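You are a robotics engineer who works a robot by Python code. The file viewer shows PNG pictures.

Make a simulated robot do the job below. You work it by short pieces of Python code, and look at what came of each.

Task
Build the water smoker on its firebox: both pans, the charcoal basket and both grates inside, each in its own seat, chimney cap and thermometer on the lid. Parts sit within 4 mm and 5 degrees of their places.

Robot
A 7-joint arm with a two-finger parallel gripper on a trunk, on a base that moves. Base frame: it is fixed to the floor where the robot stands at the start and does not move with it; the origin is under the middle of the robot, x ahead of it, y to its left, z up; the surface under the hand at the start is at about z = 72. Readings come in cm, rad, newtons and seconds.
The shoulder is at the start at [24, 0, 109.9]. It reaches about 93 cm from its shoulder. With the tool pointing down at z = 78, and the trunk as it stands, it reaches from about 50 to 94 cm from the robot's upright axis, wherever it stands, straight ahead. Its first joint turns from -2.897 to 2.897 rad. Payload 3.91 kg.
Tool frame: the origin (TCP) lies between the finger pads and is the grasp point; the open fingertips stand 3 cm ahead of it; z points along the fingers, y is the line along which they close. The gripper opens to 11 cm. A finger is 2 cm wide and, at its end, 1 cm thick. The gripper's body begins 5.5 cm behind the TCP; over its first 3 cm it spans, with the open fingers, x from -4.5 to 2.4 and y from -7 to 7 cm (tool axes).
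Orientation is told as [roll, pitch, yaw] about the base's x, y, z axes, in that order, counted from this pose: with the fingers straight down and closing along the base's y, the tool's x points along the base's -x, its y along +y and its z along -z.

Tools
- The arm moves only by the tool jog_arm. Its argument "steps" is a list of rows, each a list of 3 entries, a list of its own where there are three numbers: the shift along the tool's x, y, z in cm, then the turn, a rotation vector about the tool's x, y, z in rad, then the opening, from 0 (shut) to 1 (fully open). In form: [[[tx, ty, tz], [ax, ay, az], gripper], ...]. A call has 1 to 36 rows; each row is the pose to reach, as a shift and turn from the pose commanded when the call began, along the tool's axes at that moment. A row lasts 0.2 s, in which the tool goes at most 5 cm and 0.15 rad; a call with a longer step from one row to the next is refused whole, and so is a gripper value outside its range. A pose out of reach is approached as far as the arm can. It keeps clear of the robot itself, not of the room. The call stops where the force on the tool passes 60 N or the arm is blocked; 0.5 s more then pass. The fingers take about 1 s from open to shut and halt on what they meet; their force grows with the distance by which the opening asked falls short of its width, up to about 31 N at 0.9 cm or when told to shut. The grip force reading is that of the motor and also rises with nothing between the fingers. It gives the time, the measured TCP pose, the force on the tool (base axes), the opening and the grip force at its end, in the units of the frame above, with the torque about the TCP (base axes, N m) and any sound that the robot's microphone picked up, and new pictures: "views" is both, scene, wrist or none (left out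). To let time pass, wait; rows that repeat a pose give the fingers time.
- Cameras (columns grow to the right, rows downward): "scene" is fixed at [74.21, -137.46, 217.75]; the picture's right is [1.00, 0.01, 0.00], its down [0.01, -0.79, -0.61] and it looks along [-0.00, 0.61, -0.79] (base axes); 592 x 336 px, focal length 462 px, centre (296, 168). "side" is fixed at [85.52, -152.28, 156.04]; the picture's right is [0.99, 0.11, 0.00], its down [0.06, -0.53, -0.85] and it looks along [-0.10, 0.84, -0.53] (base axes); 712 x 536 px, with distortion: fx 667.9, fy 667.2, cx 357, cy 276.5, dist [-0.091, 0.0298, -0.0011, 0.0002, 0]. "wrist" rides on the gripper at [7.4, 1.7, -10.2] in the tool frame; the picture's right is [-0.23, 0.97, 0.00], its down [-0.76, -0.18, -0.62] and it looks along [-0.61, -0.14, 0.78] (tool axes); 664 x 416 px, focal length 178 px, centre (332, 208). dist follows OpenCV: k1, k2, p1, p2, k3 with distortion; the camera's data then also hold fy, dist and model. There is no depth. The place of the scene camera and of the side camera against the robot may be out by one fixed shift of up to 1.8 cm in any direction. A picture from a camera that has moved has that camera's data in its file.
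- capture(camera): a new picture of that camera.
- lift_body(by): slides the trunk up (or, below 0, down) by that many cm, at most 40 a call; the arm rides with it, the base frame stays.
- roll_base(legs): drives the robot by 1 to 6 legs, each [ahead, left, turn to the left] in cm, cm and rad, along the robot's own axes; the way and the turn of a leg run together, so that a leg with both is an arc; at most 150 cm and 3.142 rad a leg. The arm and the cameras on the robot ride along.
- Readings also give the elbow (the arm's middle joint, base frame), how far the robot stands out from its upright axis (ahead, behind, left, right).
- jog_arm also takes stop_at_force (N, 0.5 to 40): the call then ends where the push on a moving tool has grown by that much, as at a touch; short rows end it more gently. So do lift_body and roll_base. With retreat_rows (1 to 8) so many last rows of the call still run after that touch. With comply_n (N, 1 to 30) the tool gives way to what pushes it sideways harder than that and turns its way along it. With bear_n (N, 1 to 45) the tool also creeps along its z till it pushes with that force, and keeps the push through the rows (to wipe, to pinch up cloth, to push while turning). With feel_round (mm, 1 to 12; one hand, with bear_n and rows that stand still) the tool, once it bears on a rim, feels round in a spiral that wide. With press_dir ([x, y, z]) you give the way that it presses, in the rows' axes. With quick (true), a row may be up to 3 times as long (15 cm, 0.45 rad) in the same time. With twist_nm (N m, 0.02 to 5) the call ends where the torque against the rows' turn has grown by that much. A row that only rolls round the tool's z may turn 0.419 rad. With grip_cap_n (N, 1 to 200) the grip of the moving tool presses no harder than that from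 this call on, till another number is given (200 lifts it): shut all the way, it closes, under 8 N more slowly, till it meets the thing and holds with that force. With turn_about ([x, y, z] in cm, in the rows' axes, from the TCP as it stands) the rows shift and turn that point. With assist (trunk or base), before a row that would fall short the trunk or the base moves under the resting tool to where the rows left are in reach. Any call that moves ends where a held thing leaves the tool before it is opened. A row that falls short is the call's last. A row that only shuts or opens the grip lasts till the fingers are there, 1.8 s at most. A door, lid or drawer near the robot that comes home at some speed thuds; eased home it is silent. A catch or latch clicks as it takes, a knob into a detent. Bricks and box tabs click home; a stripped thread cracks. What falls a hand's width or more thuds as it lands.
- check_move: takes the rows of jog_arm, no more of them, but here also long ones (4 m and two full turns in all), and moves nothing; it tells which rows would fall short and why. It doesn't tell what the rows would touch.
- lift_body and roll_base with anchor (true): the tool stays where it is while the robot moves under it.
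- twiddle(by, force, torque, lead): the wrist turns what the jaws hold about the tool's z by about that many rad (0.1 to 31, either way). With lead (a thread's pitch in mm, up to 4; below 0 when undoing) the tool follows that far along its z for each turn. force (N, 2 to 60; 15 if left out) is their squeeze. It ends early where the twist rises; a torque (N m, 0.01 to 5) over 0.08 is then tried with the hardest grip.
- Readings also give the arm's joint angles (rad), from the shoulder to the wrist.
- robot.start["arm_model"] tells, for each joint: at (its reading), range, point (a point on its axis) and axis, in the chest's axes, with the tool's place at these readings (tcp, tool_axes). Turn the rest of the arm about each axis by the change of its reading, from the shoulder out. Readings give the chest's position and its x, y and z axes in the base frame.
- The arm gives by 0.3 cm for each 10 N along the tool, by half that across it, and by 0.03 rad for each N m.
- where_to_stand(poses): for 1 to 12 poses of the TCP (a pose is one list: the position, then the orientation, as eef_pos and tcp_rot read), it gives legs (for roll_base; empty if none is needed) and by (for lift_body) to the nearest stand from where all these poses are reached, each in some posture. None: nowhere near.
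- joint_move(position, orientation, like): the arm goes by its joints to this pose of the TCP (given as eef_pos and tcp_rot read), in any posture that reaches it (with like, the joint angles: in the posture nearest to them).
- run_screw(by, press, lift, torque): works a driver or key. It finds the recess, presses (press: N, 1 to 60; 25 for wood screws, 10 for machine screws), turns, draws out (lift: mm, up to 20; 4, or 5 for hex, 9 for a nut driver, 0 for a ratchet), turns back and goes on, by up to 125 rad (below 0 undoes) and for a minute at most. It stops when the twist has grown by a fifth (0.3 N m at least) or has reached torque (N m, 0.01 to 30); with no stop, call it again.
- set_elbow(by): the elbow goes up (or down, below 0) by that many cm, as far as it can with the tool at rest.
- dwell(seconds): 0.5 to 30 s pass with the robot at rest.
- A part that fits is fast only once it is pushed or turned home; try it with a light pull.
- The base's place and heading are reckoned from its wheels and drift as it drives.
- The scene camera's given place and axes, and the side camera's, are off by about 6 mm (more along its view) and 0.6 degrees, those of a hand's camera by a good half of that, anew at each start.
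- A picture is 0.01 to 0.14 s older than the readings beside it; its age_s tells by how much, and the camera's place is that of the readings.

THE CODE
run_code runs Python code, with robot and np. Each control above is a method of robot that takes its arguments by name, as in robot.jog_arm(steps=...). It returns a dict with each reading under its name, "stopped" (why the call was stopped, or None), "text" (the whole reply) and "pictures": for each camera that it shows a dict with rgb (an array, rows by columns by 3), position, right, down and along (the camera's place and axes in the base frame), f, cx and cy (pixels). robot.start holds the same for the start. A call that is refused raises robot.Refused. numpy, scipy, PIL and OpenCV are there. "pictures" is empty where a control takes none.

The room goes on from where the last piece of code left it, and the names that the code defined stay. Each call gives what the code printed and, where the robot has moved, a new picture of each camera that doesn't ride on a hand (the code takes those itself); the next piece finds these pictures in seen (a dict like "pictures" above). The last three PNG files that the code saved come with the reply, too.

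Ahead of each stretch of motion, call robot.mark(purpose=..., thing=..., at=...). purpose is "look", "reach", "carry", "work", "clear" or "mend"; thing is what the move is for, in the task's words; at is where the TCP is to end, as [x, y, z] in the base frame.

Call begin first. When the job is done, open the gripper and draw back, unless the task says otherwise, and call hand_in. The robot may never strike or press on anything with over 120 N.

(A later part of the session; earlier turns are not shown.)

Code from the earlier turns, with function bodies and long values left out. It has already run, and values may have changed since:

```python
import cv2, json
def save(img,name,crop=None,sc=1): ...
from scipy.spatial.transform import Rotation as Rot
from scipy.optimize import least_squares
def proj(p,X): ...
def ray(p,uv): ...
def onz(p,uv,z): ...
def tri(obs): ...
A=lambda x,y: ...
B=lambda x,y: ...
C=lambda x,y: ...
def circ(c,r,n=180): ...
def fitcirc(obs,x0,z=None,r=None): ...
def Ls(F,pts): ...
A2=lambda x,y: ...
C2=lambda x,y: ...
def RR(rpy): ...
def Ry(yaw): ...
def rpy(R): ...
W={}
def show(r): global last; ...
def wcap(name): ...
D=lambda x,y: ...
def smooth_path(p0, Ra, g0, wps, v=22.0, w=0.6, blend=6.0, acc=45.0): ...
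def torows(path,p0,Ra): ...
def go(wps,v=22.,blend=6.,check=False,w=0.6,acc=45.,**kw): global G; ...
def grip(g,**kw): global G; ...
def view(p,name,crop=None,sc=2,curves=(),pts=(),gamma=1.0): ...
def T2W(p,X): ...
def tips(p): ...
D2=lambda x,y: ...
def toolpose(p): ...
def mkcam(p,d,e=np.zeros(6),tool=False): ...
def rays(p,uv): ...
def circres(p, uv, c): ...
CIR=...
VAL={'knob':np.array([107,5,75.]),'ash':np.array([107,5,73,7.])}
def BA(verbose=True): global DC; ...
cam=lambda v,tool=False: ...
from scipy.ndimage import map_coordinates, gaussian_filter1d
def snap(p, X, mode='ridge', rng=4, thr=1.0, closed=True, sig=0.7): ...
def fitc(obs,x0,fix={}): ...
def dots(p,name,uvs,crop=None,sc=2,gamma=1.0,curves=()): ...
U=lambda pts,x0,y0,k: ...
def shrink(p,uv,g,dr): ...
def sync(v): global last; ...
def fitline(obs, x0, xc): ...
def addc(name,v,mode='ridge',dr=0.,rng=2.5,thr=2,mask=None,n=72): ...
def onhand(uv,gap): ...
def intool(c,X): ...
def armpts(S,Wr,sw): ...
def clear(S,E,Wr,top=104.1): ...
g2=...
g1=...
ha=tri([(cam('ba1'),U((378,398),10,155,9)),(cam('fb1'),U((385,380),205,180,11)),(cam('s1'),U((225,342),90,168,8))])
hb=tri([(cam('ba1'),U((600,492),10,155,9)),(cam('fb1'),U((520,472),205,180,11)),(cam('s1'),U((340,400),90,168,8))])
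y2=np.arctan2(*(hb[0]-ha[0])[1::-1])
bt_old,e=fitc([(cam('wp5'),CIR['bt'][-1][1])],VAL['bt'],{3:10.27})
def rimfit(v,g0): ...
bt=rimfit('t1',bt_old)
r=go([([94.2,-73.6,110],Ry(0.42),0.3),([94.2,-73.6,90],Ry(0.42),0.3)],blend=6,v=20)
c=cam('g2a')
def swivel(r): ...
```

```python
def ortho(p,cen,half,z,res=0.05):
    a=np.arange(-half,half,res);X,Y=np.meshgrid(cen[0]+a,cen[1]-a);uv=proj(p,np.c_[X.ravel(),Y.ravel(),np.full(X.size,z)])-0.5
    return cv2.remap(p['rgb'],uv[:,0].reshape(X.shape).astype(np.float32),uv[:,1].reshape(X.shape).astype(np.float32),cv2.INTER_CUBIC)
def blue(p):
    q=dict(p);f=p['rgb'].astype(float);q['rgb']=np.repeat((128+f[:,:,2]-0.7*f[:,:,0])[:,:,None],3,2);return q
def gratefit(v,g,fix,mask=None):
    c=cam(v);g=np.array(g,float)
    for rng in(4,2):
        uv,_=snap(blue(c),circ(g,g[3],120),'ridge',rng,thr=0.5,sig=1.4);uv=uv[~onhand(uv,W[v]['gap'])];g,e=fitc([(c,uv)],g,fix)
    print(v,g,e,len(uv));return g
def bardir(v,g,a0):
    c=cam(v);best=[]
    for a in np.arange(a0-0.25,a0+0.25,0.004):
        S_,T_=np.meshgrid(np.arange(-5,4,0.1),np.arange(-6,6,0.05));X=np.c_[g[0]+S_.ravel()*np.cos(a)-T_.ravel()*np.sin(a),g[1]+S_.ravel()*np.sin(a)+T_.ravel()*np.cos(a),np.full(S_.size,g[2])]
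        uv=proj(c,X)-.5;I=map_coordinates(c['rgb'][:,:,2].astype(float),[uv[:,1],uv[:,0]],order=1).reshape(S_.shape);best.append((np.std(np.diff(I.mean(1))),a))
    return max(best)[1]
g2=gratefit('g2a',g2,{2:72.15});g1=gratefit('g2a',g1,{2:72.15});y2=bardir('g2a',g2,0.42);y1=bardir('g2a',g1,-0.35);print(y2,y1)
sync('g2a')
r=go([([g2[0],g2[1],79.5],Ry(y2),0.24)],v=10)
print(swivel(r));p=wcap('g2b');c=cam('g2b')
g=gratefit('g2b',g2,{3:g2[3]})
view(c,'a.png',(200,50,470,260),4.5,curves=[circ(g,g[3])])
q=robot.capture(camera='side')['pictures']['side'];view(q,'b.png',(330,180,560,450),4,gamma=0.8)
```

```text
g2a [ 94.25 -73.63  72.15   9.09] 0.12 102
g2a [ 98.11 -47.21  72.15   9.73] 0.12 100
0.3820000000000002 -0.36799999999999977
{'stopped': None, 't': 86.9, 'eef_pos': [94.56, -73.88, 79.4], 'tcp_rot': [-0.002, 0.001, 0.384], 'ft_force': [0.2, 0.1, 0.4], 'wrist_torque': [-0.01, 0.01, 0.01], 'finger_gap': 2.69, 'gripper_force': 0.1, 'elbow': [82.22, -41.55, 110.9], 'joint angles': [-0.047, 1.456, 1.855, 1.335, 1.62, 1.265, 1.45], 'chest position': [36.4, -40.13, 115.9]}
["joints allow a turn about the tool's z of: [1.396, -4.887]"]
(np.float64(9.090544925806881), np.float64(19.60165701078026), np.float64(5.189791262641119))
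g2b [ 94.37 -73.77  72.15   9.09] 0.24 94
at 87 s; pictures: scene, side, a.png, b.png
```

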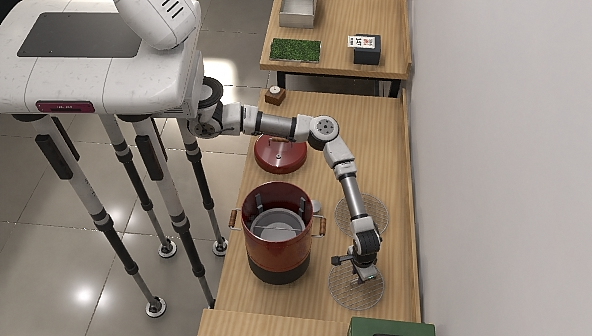

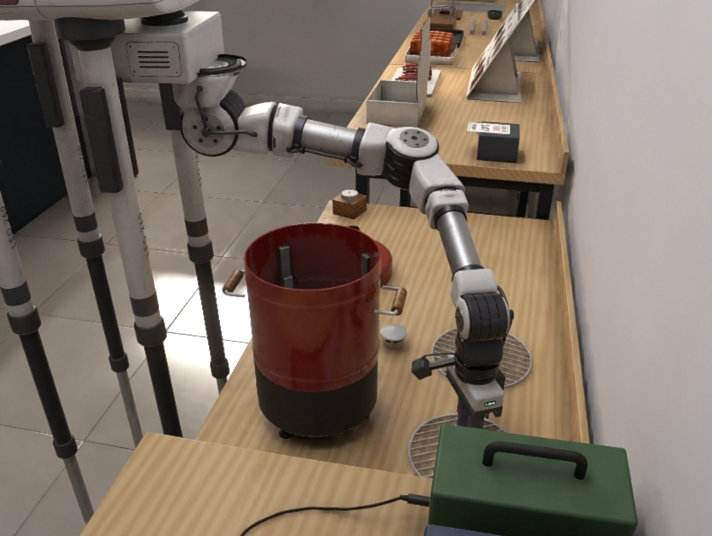

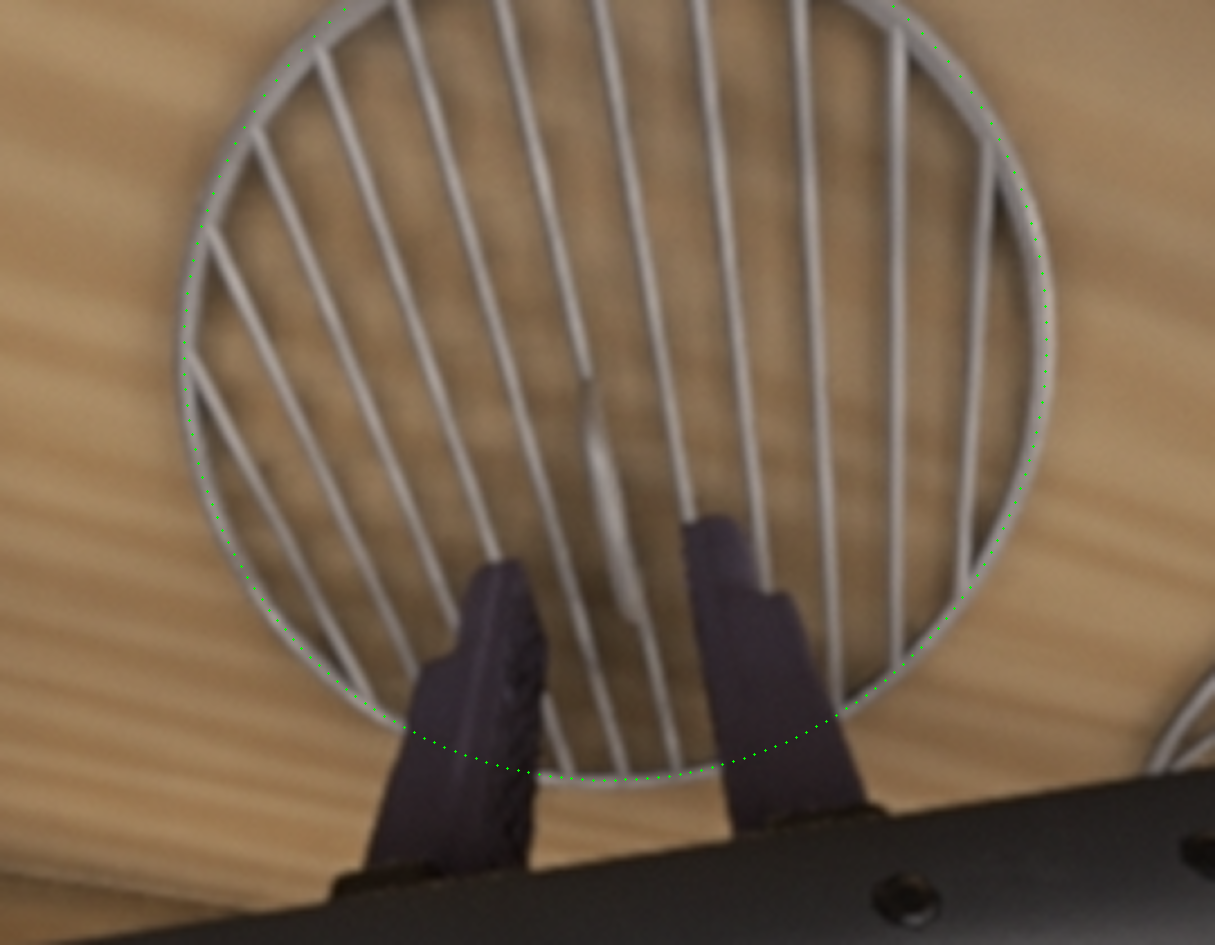

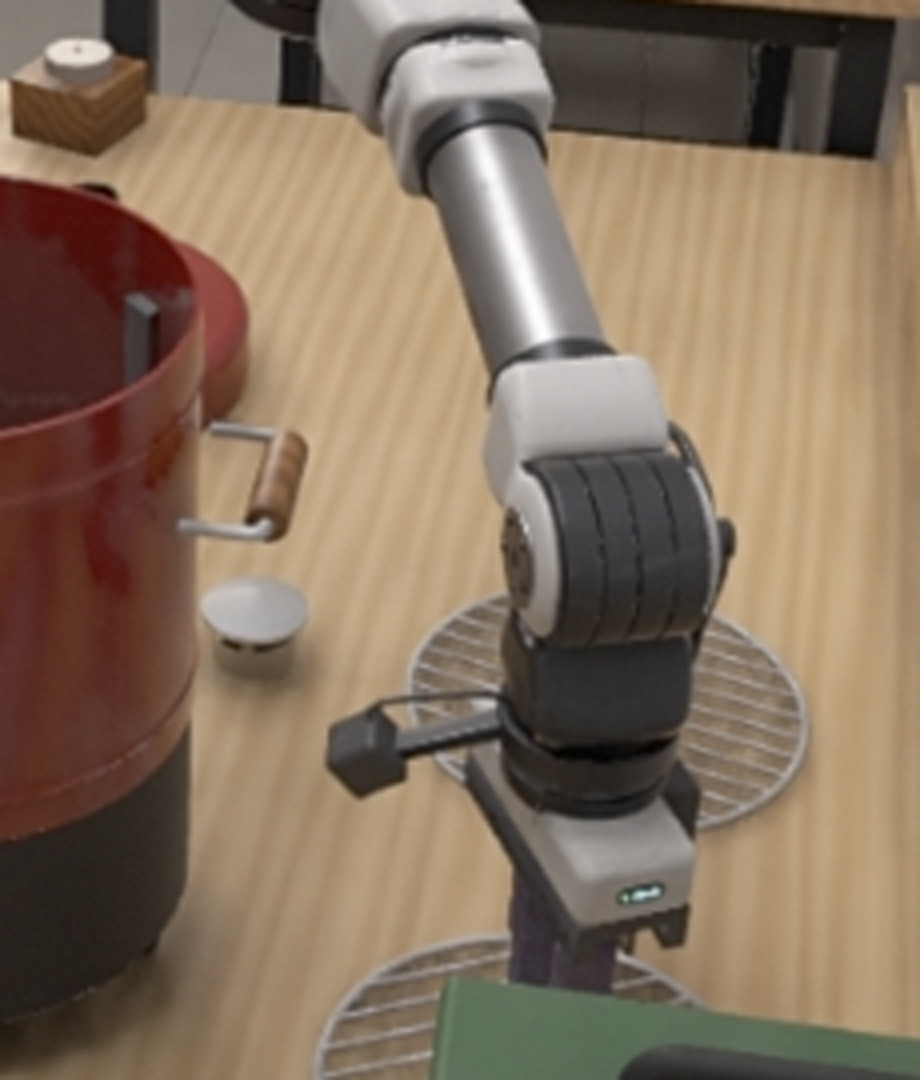

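```python
sync('g2b')
r=go([([g[0],g[1],76.1],Ry(y2),0.2)],v=8);print(swivel(r))
r=grip(0)
assert 0.1<r['finger_gap']<0.7
wcap('g2c');g=gratefit('g2c',g,{3:g2[3]});o=intool(cam('g2c'),g[:3])[0];print('in tool',o);sync('g2c')
robot.mark(purpose='carry',thing='lower grate',at=[bt[0],bt[1],99.6])
r=go([([g[0]+0.3,g[1],80],None,0),([97,-73,92],None,0),([96.5,-72.5,112.5],Ry(0.25),0),([bt[0],bt[1],112.5],Ry(-0.08),0),([bt[0],bt[1],108.8],None,0)],v=20,blend=6)
p=wcap('g2d');c=cam('g2d')
g=np.r_[T2W(c,o)[0],g2[3]]
view(c,'a.png',(130,0,540,280),3.2,curves=[circ(g,g[3]),circ(bt,bt[3])])
```

```text
{'stopped': None, 't': 87.9, 'eef_pos': [94.37, -73.74, 76.2], 'tcp_rot': [-0.002, 0.001, 0.384], 'ft_force': [1.2, 0.5, -0.5], 'wrist_torque': [0.0, 0.02, 0.02], 'finger_gap': 2.31, 'gripper_force': 0.0, 'elbow': [82.03, -42.11, 109.1], 'joint angles': [-0.037, 1.412, 1.887, 1.304, 1.648, 1.223, 1.456], 'chest position': [36.41, -40.13, 115.9]}
["joints allow a turn about the tool's z of: [1.571, -4.538]"]
(np.float64(9.038159234579195), np.float64(19.018668950574188), np.float64(3.3925258235082647))
{'stopped': None, 't': 88.6, 'eef_pos': [94.39, -73.76, 76.21], 'tcp_rot': [-0.002, -0.001, 0.379], 'ft_force': [-1.0, -0.5, -0.2], 'wrist_torque': [-0.01, -0.01, 0.01], 'finger_gap': 0.39, 'gripper_force': 31.1, 'elbow': [82.03, -42.11, 109.1], 'joint angles': [-0.035, 1.412, 1.887, 1.302, 1.648, 1.223, 1.461], 'chest position': [36.41, -40.13, 115.9]}
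['mean force: [0.0, 0.08, -0.13]', "joints allow a turn about the tool's z of: [1.571, -4.538]"]
g2c [ 94.35 -73.63  72.14   9.09] 0.22 94
in tool [0.05 0.05 4.07]
{'stopped': None, 't': 93.0, 'eef_pos': [68.28, -65.87, 108.77], 'tcp_rot': [0.0, 0.001, -0.081], 'ft_force': [0.0, -0.3, -1.1], 'wrist_torque': [0.0, 0.04, 0.03], 'finger_gap': 0.39, 'gripper_force': 30.6, 'elbow': [79.6, -31.01, 128.48], 'joint angles': [-0.358, 1.902, 1.297, 2.283, 1.143, 1.552, 1.26], 'chest position': [36.4, -40.13, 115.9]}
["joints allow a turn about the tool's z of: [1.745, -4.363]"]
at 93 s; pictures: scene, side, a.png
```

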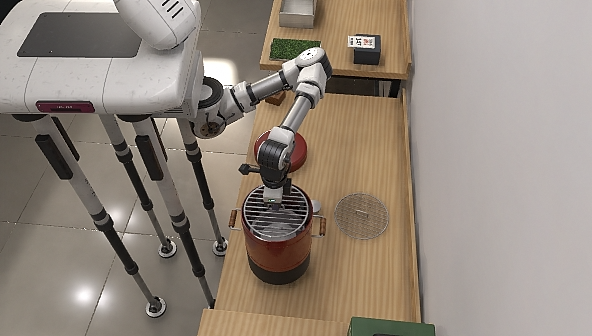

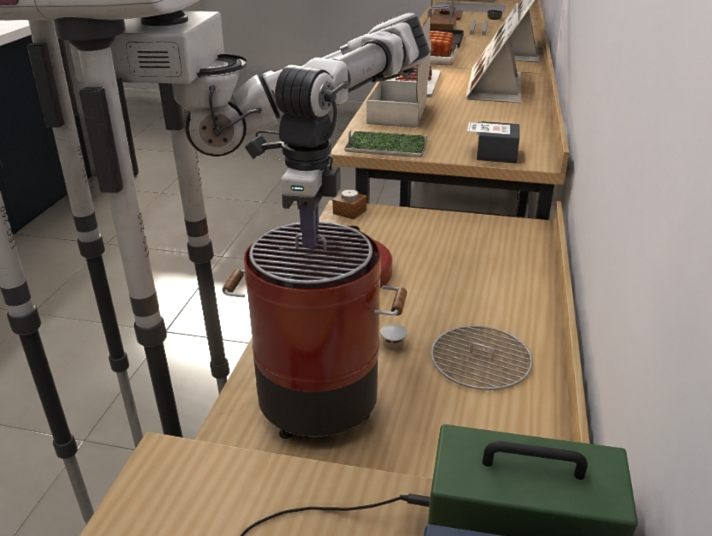

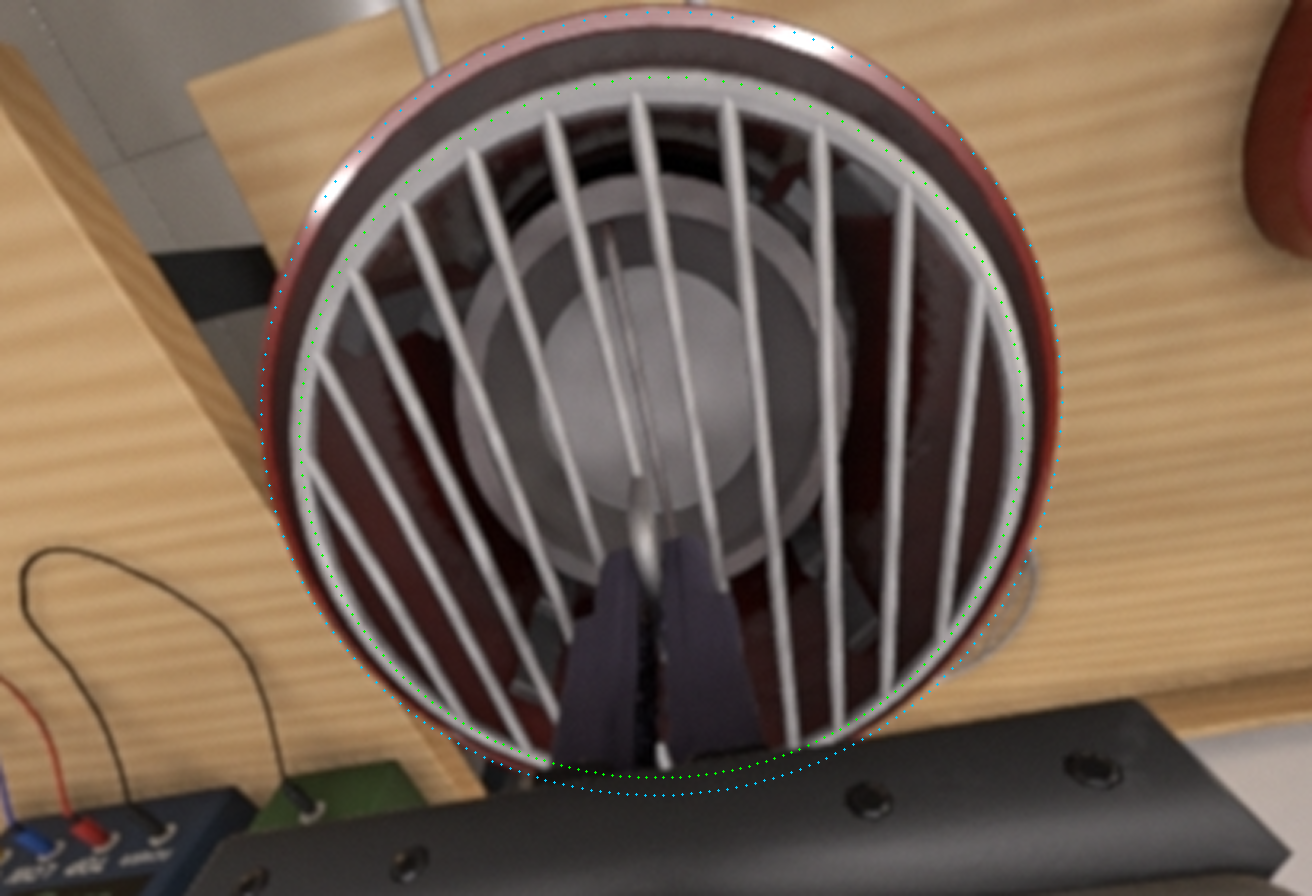

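```python
b1=rimfit('g2d',bt)
def outer(v,g,r,zfix=None):
    c=cam(v);g=np.r_[g[:3],r];uv,_=snap(c,circ(g,r,120),'in',2.5,thr=8);uv=uv[~onhand(uv,0.5)]
    a=fitc([(c,uv)],g,{2:g[2]});b=fitc([(c,uv)],g,{3:r});print('outer',a,b,len(uv));return a[0]
gg=outer('g2d',g,9.27)
uv,_=snap(c,circ(b1,10.13,120),[1,-1,0],2.5,thr=3);uv=uv[~onhand(uv,0.5)];print('inner rim',fitc([(c,uv)],np.r_[b1[:3],10.13],{2:b1[2]}))
print(c['tcp'])
```

```text
rim g2d [ 68.56 -65.84 104.06  10.4 ] 0.2 55
outer (array([ 68.36, -65.72, 104.73,   9.33]), np.float64(0.07)) (array([ 68.31, -65.71, 104.82,   9.27]), np.float64(0.07)) 88
inner rim (array([ 68.47, -65.78, 104.06,  10.04]), np.float64(0.25))
[ 68.28 -65.72 108.8 ]
at 93 s; pictures: none, as the robot has not moved
```

```python
sync('g2d');t=c['tcp'][:2]+[0.25,-0.1]
r=go([([t[0],t[1],107],Ry(-0.08),0),([t[0],t[1],98.9],None,0)],v=5,stop_at_force=3)
p=wcap('g2e');c=cam('g2e')
view(c,'a.png',None,2,gamma=0.7,curves=[circ(bt,10.13)])
```

```text
{'stopped': "stopped in row 6: the force on the tool changed by as much as was asked; the commanded pose now lies on the row's line, as far along as the tool got", 't': 95.6, 'eef_pos': [68.75, -65.87, 104.6], 'tcp_rot': [0.001, 0.003, -0.081], 'ft_force': [-0.8, 0.2, -2.0], 'wrist_torque': [0.0, 0.01, 0.04], 'finger_gap': 0.39, 'gripper_force': 31.5, 'elbow': [79.83, -31.57, 126.89], 'joint angles': [-0.346, 1.859, 1.408, 2.314, 1.248, 1.492, 1.246], 'chest position': [36.42, -40.14, 115.89]}
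["joints allow a turn about the tool's z of: [1.745, -4.363]", "stopped in row 6: the force on the tool changed by as much as was asked; the commanded pose now lies on the row's line, as far along as the tool got"]
at 96 s; pictures: scene, side, a.png
```

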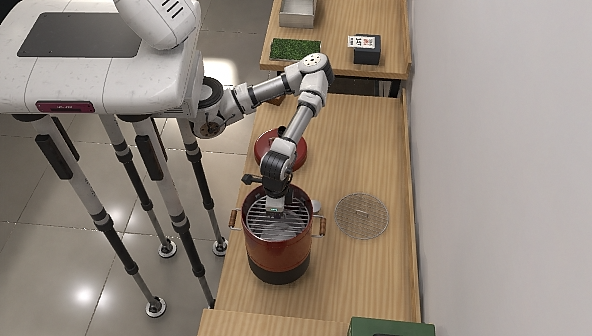

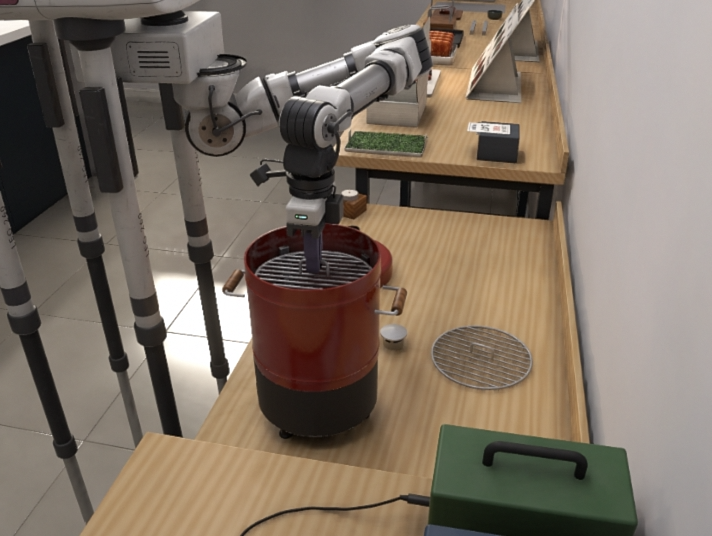

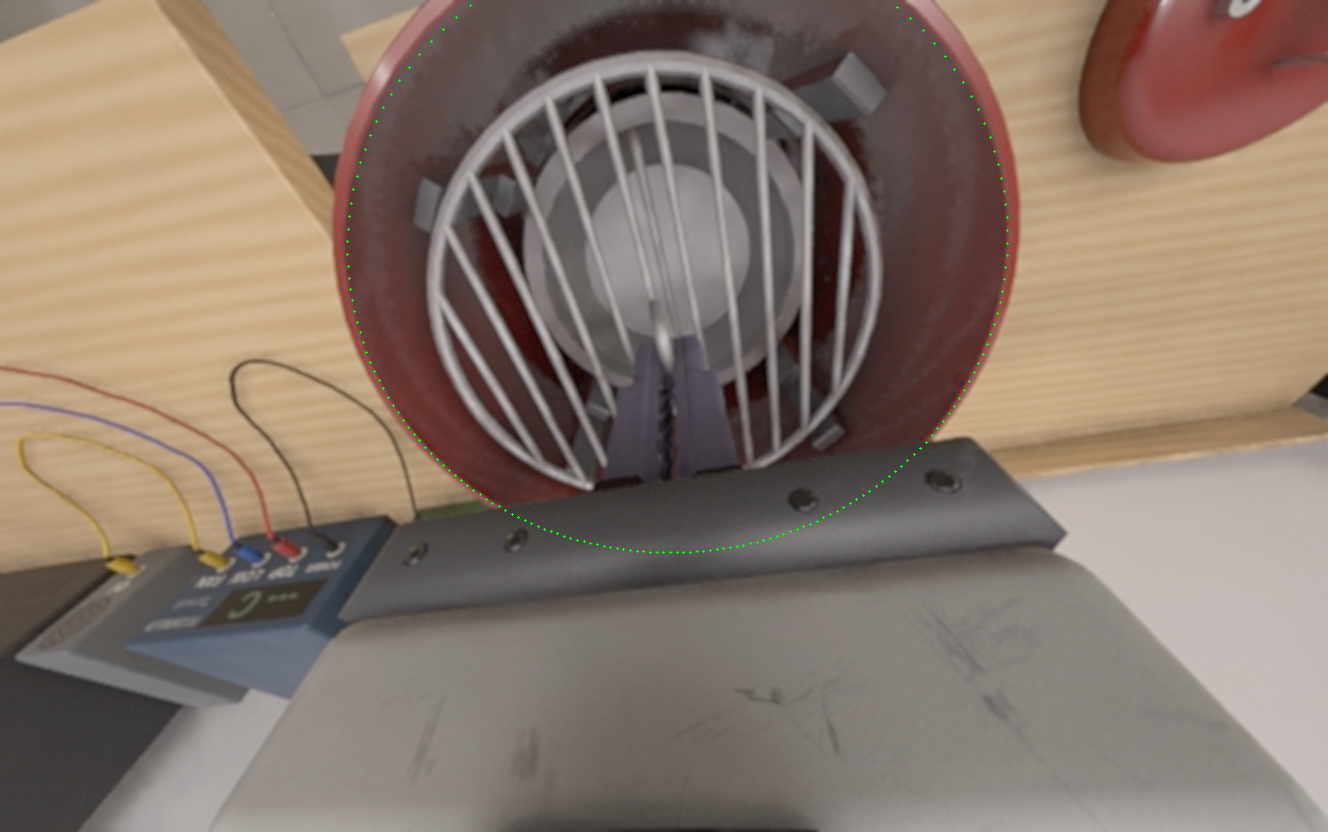

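```python
b2=rimfit('g2e',bt)
def ring(cen,rx,ry,r,n=120): return circ([0,0,0],r,n)@Rot.from_rotvec([rx,ry,0]).as_matrix().T+cen
def fit5(c,uv,x0,r):
    def f(x):
        Rm=Rot.from_rotvec([x[3],x[4],0]).as_matrix();q=dict(c);q['position']=Rm.T@(c['position']-x[:3])
        for k in('right','down','along'):q[k]=Rm.T@c[k]
        return circres(q,uv,np.array([0,0,0,r]))
    o=least_squares(f,x0,loss='cauchy',f_scale=0.5);return o.x,np.median(np.abs(o.fun))
x,e=fit5(c,U([(427,290),(460,165),(550,80),(655,51),(770,80),(855,165),(883,270),(850,385),(780,460),(560,480),(470,415)],0,0,2),np.r_[68.7,-66.2,100.5,-0.15,0],9.3)
for k in range(2):
    uv,_=snap(c,ring(x[:3],x[3],x[4],9.3),'in',2.5,thr=8);uv=uv[~onhand(uv,0.5)];x,e=fit5(c,uv,x,9.3)
print(x[:3],np.degrees(x[3:]),e,'tcp',c['tcp'],'in tool',intool(c,x[:3]))
c0=cam('g2d');uv0,_=snap(c0,circ(gg,9.33,120),'in',2.5,thr=8);uv0=uv0[~onhand(uv0,0.5)];x0,e=fit5(c0,uv0,np.r_[gg[:3],0,0],9.3);print('before',x0[:3],np.degrees(x0[3:]),intool(c0,x0[:3]))
# top step corners seen from inside the barrel and from above
for n,a,b_ in [('outer corner',(39,270),(490,166)),('inner top',(113,292),(503,172)),('mid inner',(405,232),(551,171))]:
    X,e=tri([(cam('wp4'),U(a,0,0,2)),(cam('wp5'),U(b_,0,0,2))]);print(n,X,np.linalg.norm(X[:2]-[68.57,-65.86]),e)
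view(c,'a.png',(190,10,470,260),4.5,gamma=0.7,curves=[ring(x[:3],x[3],x[4],9.3)])
q=robot.capture(camera='side')['pictures']['side'];view(q,'b.png',(235,205,395,305),8,gamma=0.7)
q=robot.capture(camera='scene')['pictures']['scene'];view(q,'c.png',(235,175,325,250),12,gamma=0.7)
```

```text
rim g2e [ 68.52 -65.81 104.09  10.4 ] 0.28 56
[ 68.69 -66.12 100.49] [-6.25 -1.2 ] 0.20438027314648496 tcp [ 68.65 -65.85 104.59] in tool [[-0.08 -0.26  4.1 ]]
before [ 68.34 -65.73 104.77] [0.16 0.15] [[-0.07  0.    4.02]]
outer corner [ 60.2  -72.06 100.26] 10.417267922735094 [array([6.4, 5.1]), array([-0.7, -1.7])]
inner top [ 60.62 -71.67 100.14] 9.845049811010124 [array([3.8, 3.1]), array([-0.5, -1.1])]
mid inner [ 61.22 -70.97  94.78] 8.947974442569157 [array([1.5, 2. ]), array([-0.4, -1. ])]
at 96 s; pictures: a.png, b.png, c.png
```

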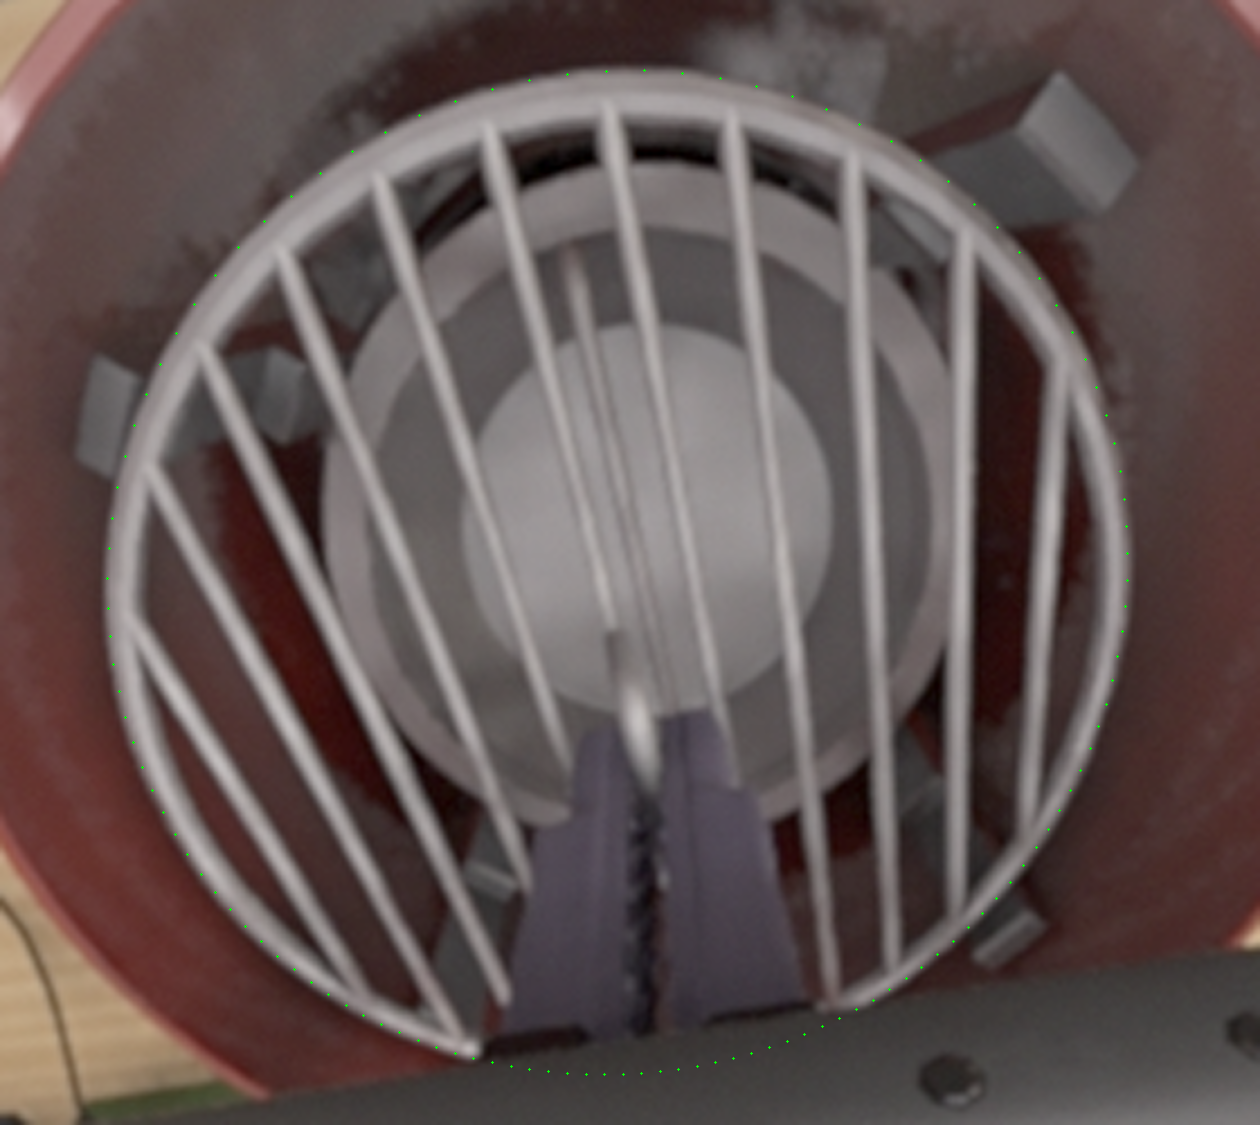

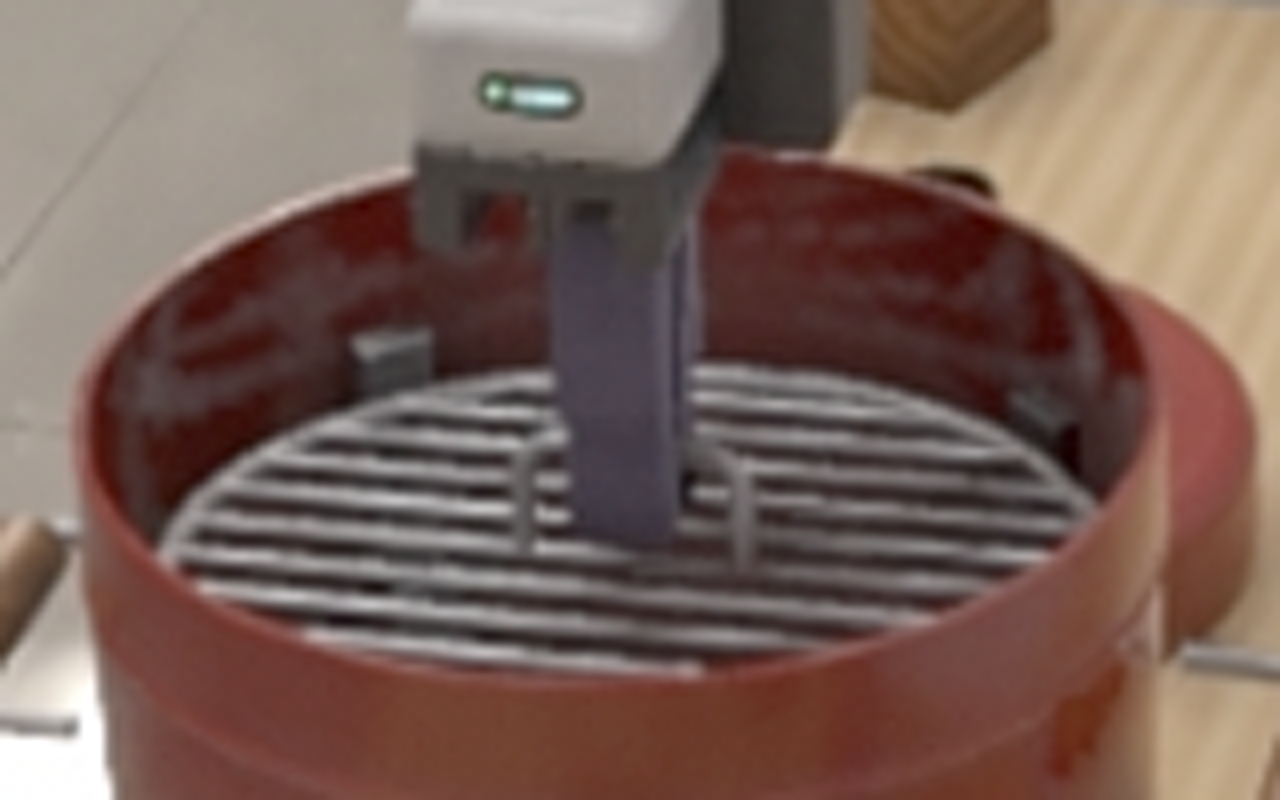

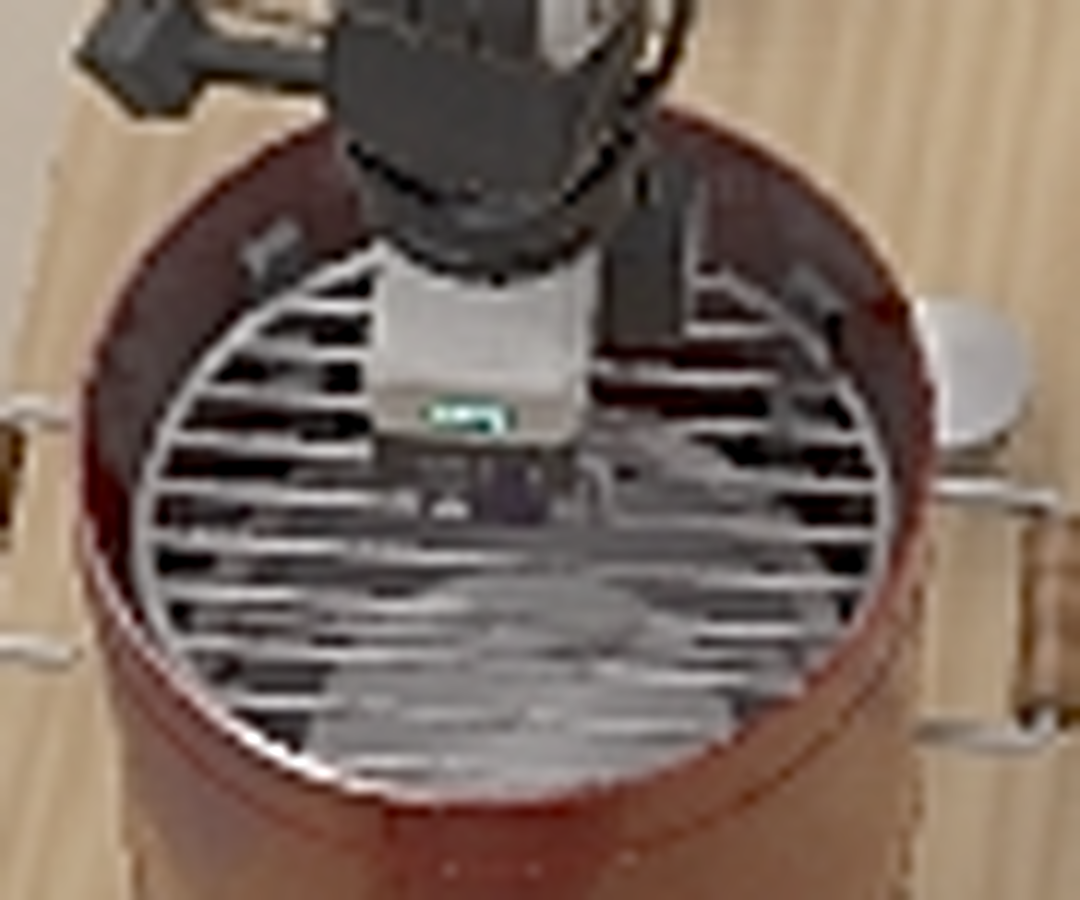

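```python
sync('g2e');o=intool(c,x[:3])[0]
Rl=Rot.from_rotvec([-x[3],-x[4],0]).as_matrix()@c['R']
cen=np.array([68.5,-65.77])
w1=np.r_[cen,100.49]-c['R']@o; w2=np.r_[cen,99.3]-Rl@o;print(w1,w2)
robot.mark(purpose='mend',thing='lower grate',at=w2.tolist())
r=go([(w1,None,0),(w2,Rl,0)],v=1.2,w=0.1,blend=0.1,stop_at_force=3)
p=wcap('g2f');c=cam('g2f')
def grate5(v,x,r=9.3):
    c=cam(v)
    for rng in (5,2.5,2):
        uv,_=snap(c,ring(x[:3],x[3],x[4],r),'in',rng,thr=8);uv=uv[~onhand(uv,W[v]['gap'])];x,e=fit5(c,uv,x,r)
    print('grate',x[:3],np.degrees(x[3:]),round(e,2),'in tool',intool(c,x[:3]));return x
x=grate5('g2f',np.r_[T2W(c,o)[0],0,0]);b2=rimfit('g2f',b2)
view(c,'a.png',(190,10,470,260),4.5,gamma=0.7,curves=[ring(x[:3],x[3],x[4],9.3)])
```

```text
[ 68.46 -65.51 104.59] [ 68.54 -65.95 103.4 ]
{'stopped': None, 't': 97.6, 'eef_pos': [68.71, -66.06, 103.37], 'tcp_rot': [0.108, 0.028, -0.077], 'ft_force': [0.7, -0.1, -1.5], 'wrist_torque': [0.01, 0.02, 0.02], 'finger_gap': 0.39, 'gripper_force': 31.3, 'elbow': [80.56, -33.98, 126.92], 'joint angles': [-0.272, 1.874, 1.475, 2.262, 1.215, 1.545, 1.243], 'chest position': [36.37, -40.14, 115.97]}
["joints allow a turn about the tool's z of: [1.745, -4.363]"]
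grate [ 68.6  -65.85  99.27] [ 0.08 -0.23] 0.13 in tool [[-0.07 -0.26  4.1 ]]
rim g2f [ 68.54 -65.83 104.01  10.4 ] 0.24 49
at 98 s; pictures: scene, side, a.png
```

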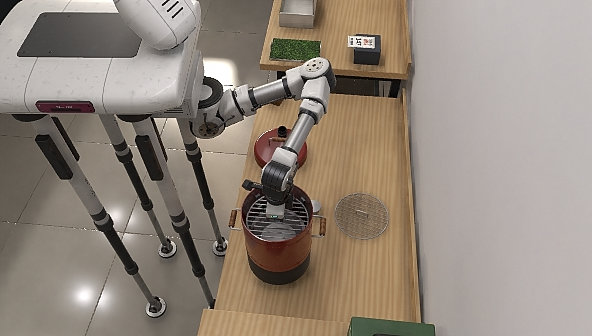

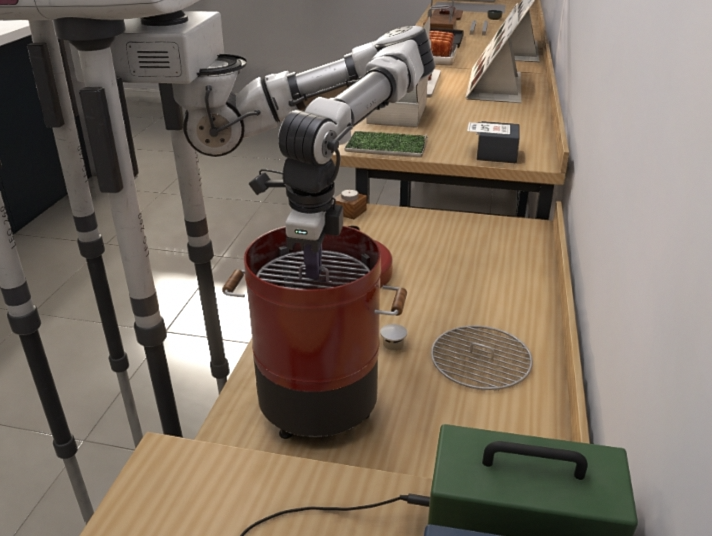

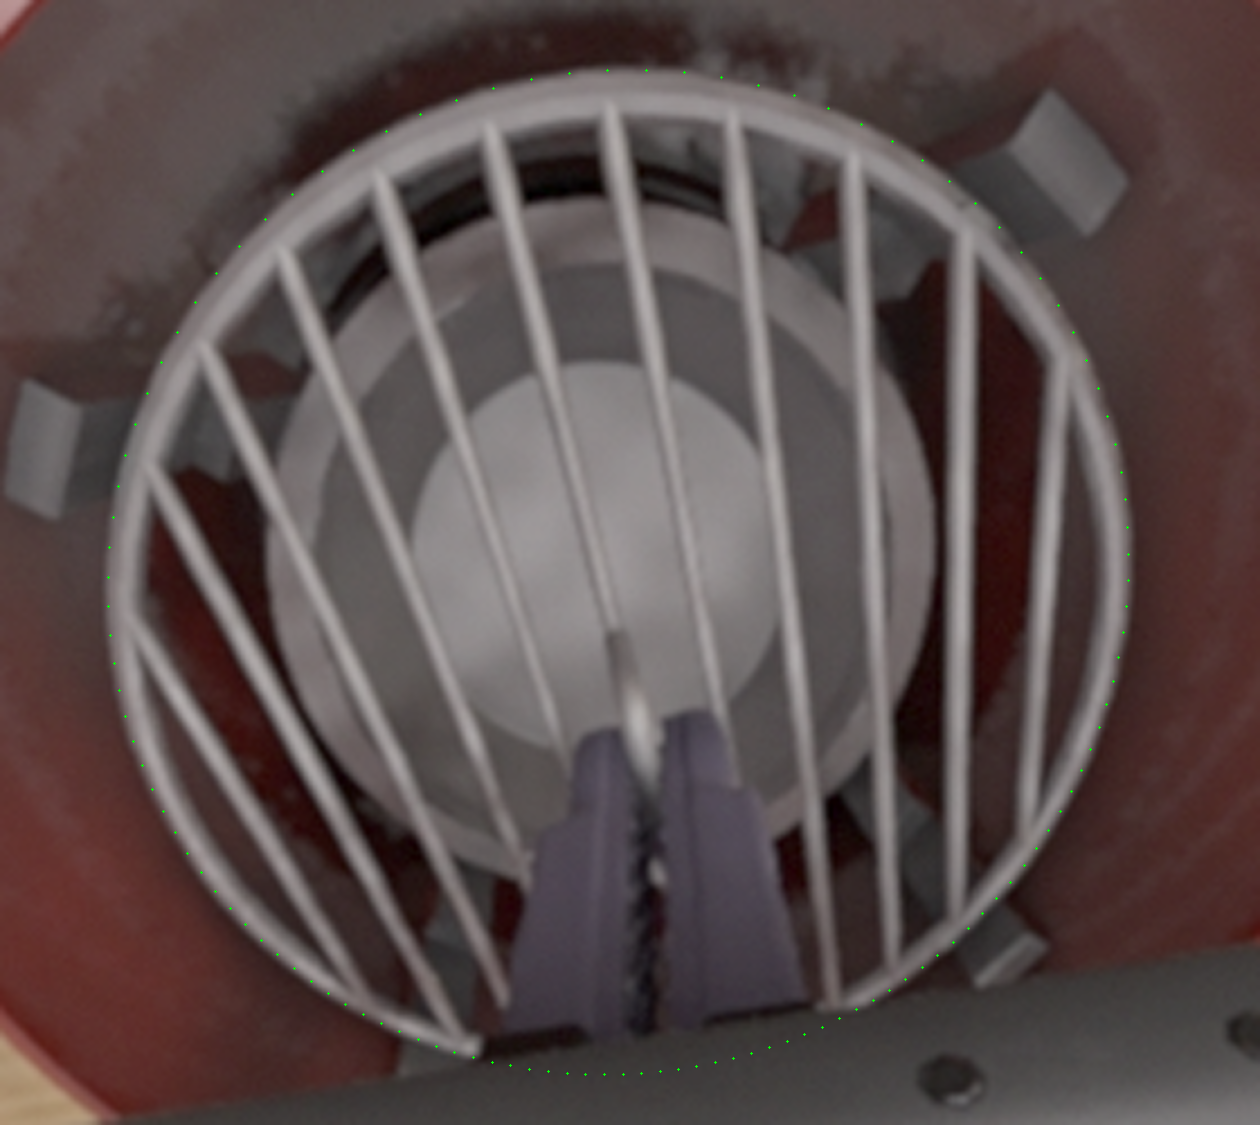

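```python
sync('g2f');t=c['tcp']+[-0.05,0.03,-4.6]
robot.mark(purpose='carry',thing='lower grate',at=t.tolist())
r=go([(t,None,0)],v=4,stop_at_force=3.5)
p=wcap('g2g');c=cam('g2g')
x=grate5('g2g',np.r_[T2W(c,o)[0],0,0]);b2=rimfit('g2g',b2)
view(c,'a.png',None,2,gamma=0.7,curves=[ring(x[:3],x[3],x[4],9.3)])
```

```text
{'stopped': "stopped in row 7: the force on the tool changed by as much as was asked; the commanded pose now lies on the row's line, as far along as the tool got", 't': 100.0, 'eef_pos': [68.59, -66.07, 99.53], 'tcp_rot': [0.108, 0.028, -0.079], 'ft_force': [0.1, 0.4, 1.3], 'wrist_torque': [-0.05, -0.08, 0.0], 'finger_gap': 0.39, 'gripper_force': 30.4, 'elbow': [80.57, -34.75, 125.41], 'joint angles': [-0.255, 1.833, 1.571, 2.283, 1.307, 1.494, 1.222], 'chest position': [36.36, -40.12, 115.96]}
["joints allow a turn about the tool's z of: [1.745, -4.363]", "stopped in row 7: the force on the tool changed by as much as was asked; the commanded pose now lies on the row's line, as far along as the tool got"]
grate [ 68.56 -65.84  95.42] [-0.03 -0.52] 0.24 in tool [[-0.11 -0.26  4.09]]
rim g2g [ 68.54 -65.83 103.99  10.4 ] 0.14 41
at 100 s; pictures: scene, side, a.png
```

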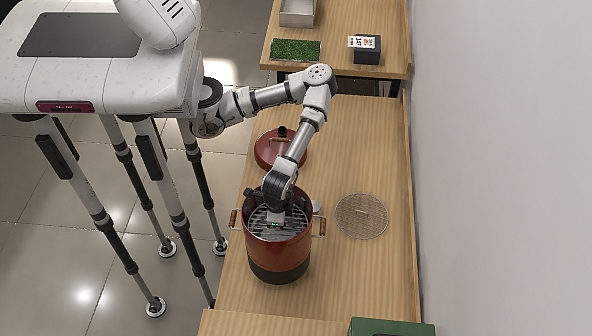

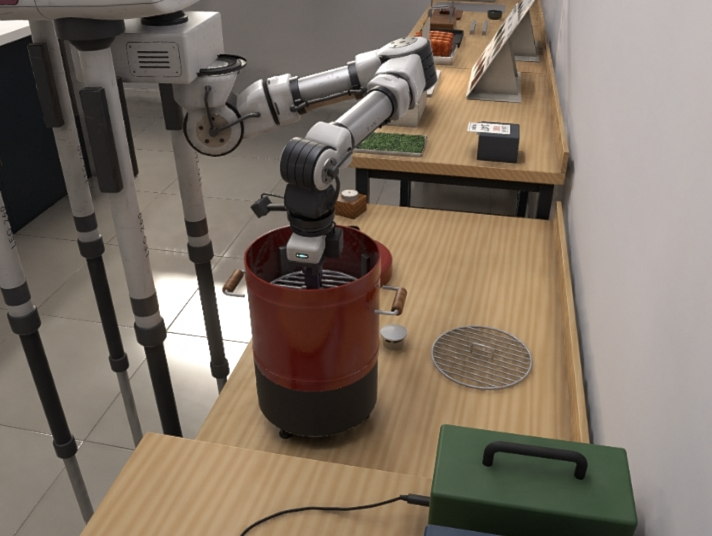

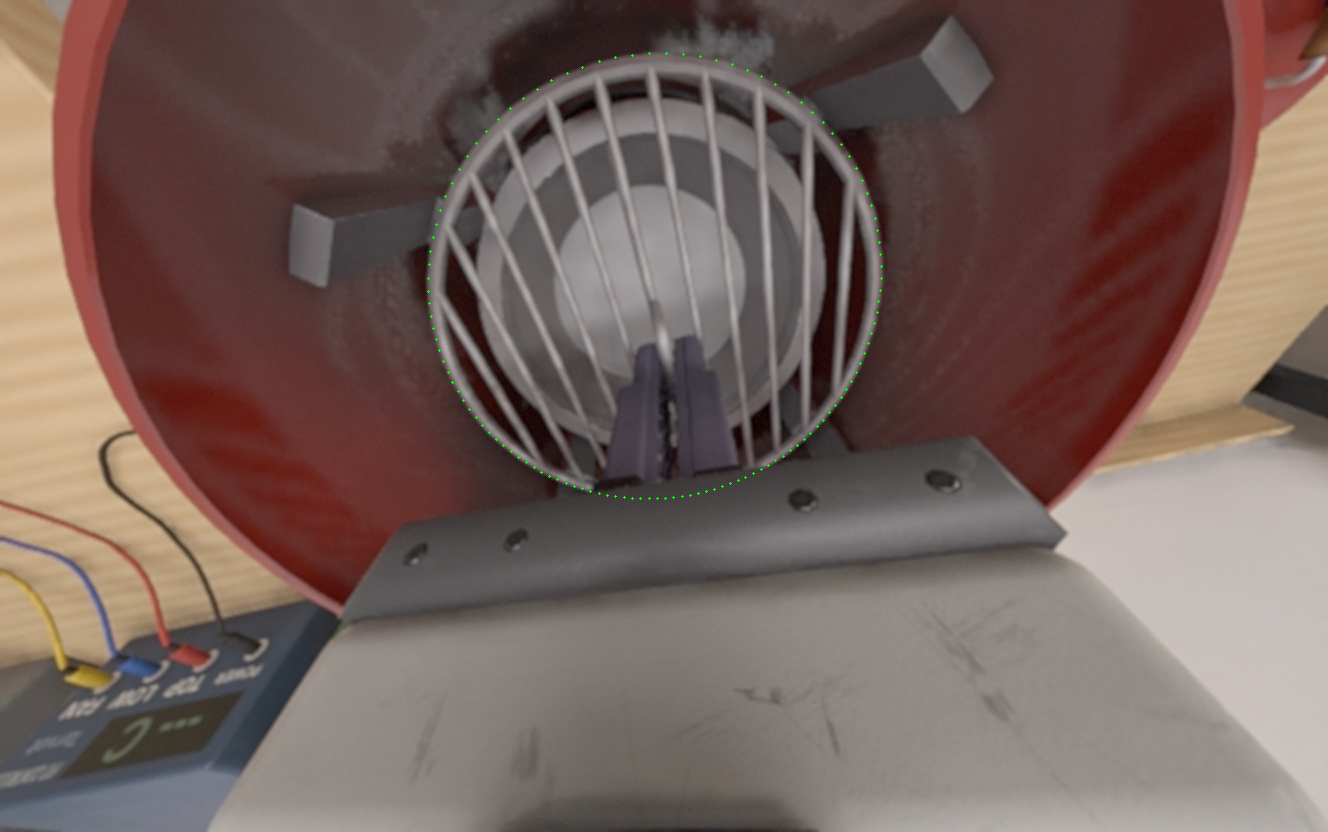

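```python
robot.mark(purpose='clear',thing='lower grate',at=[68.6,-66,111])
grip(0.22)
robot.mark(purpose='reach',thing='upper grate',at=[g1[0],g1[1],76.1])
r=go([([68.6,-66.1,112],Ry(-0.08),0.22),([g1[0],g1[1],111],Ry(y1),0.26),([g1[0],g1[1],79.8],Ry(y1),0.26)],blend=6,v=22)
p=wcap('g1a');c=cam('g1a')
g=gratefit('g1a',g1,{2:72.15});y1=bardir('g1a',g,y1);print(y1,c['tcp'])
view(c,'a.png',(200,30,470,260),4.5,curves=[circ(g,g[3])])
```

```text
{'stopped': None, 't': 100.8, 'eef_pos': [68.59, -66.07, 99.53], 'tcp_rot': [0.108, 0.028, -0.079], 'ft_force': [-0.8, -0.4, 0.4], 'wrist_torque': [0.03, 0.03, -0.02], 'finger_gap': 2.39, 'gripper_force': 0.0, 'elbow': [80.57, -34.75, 125.41], 'joint angles': [-0.255, 1.833, 1.571, 2.283, 1.307, 1.492, 1.222], 'chest position': [36.37, -40.12, 115.97]}
['mean force: [0.09, -0.08, 0.15]', "joints allow a turn about the tool's z of: [1.745, -4.363]"]
{'stopped': None, 't': 105.4, 'eef_pos': [98.25, -47.19, 79.79], 'tcp_rot': [-0.003, 0.003, -0.369], 'ft_force': [0.5, -0.1, 0.4], 'wrist_torque': [0.0, -0.03, -0.01], 'finger_gap': 2.72, 'gripper_force': 0.0, 'elbow': [75.56, -19.97, 108.2], 'joint angles': [-0.693, 1.377, 1.789, 1.623, 1.777, 1.367, 2.543], 'chest position': [36.37, -40.12, 115.97]}
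["joints allow a turn about the tool's z of: [0.349, -5.934]"]
g1a [ 98.17 -47.17  72.15   9.73] 0.23 97
-0.36599999999999955 [ 98.26 -47.09  79.74]
at 105 s; pictures: scene, side, a.png
```

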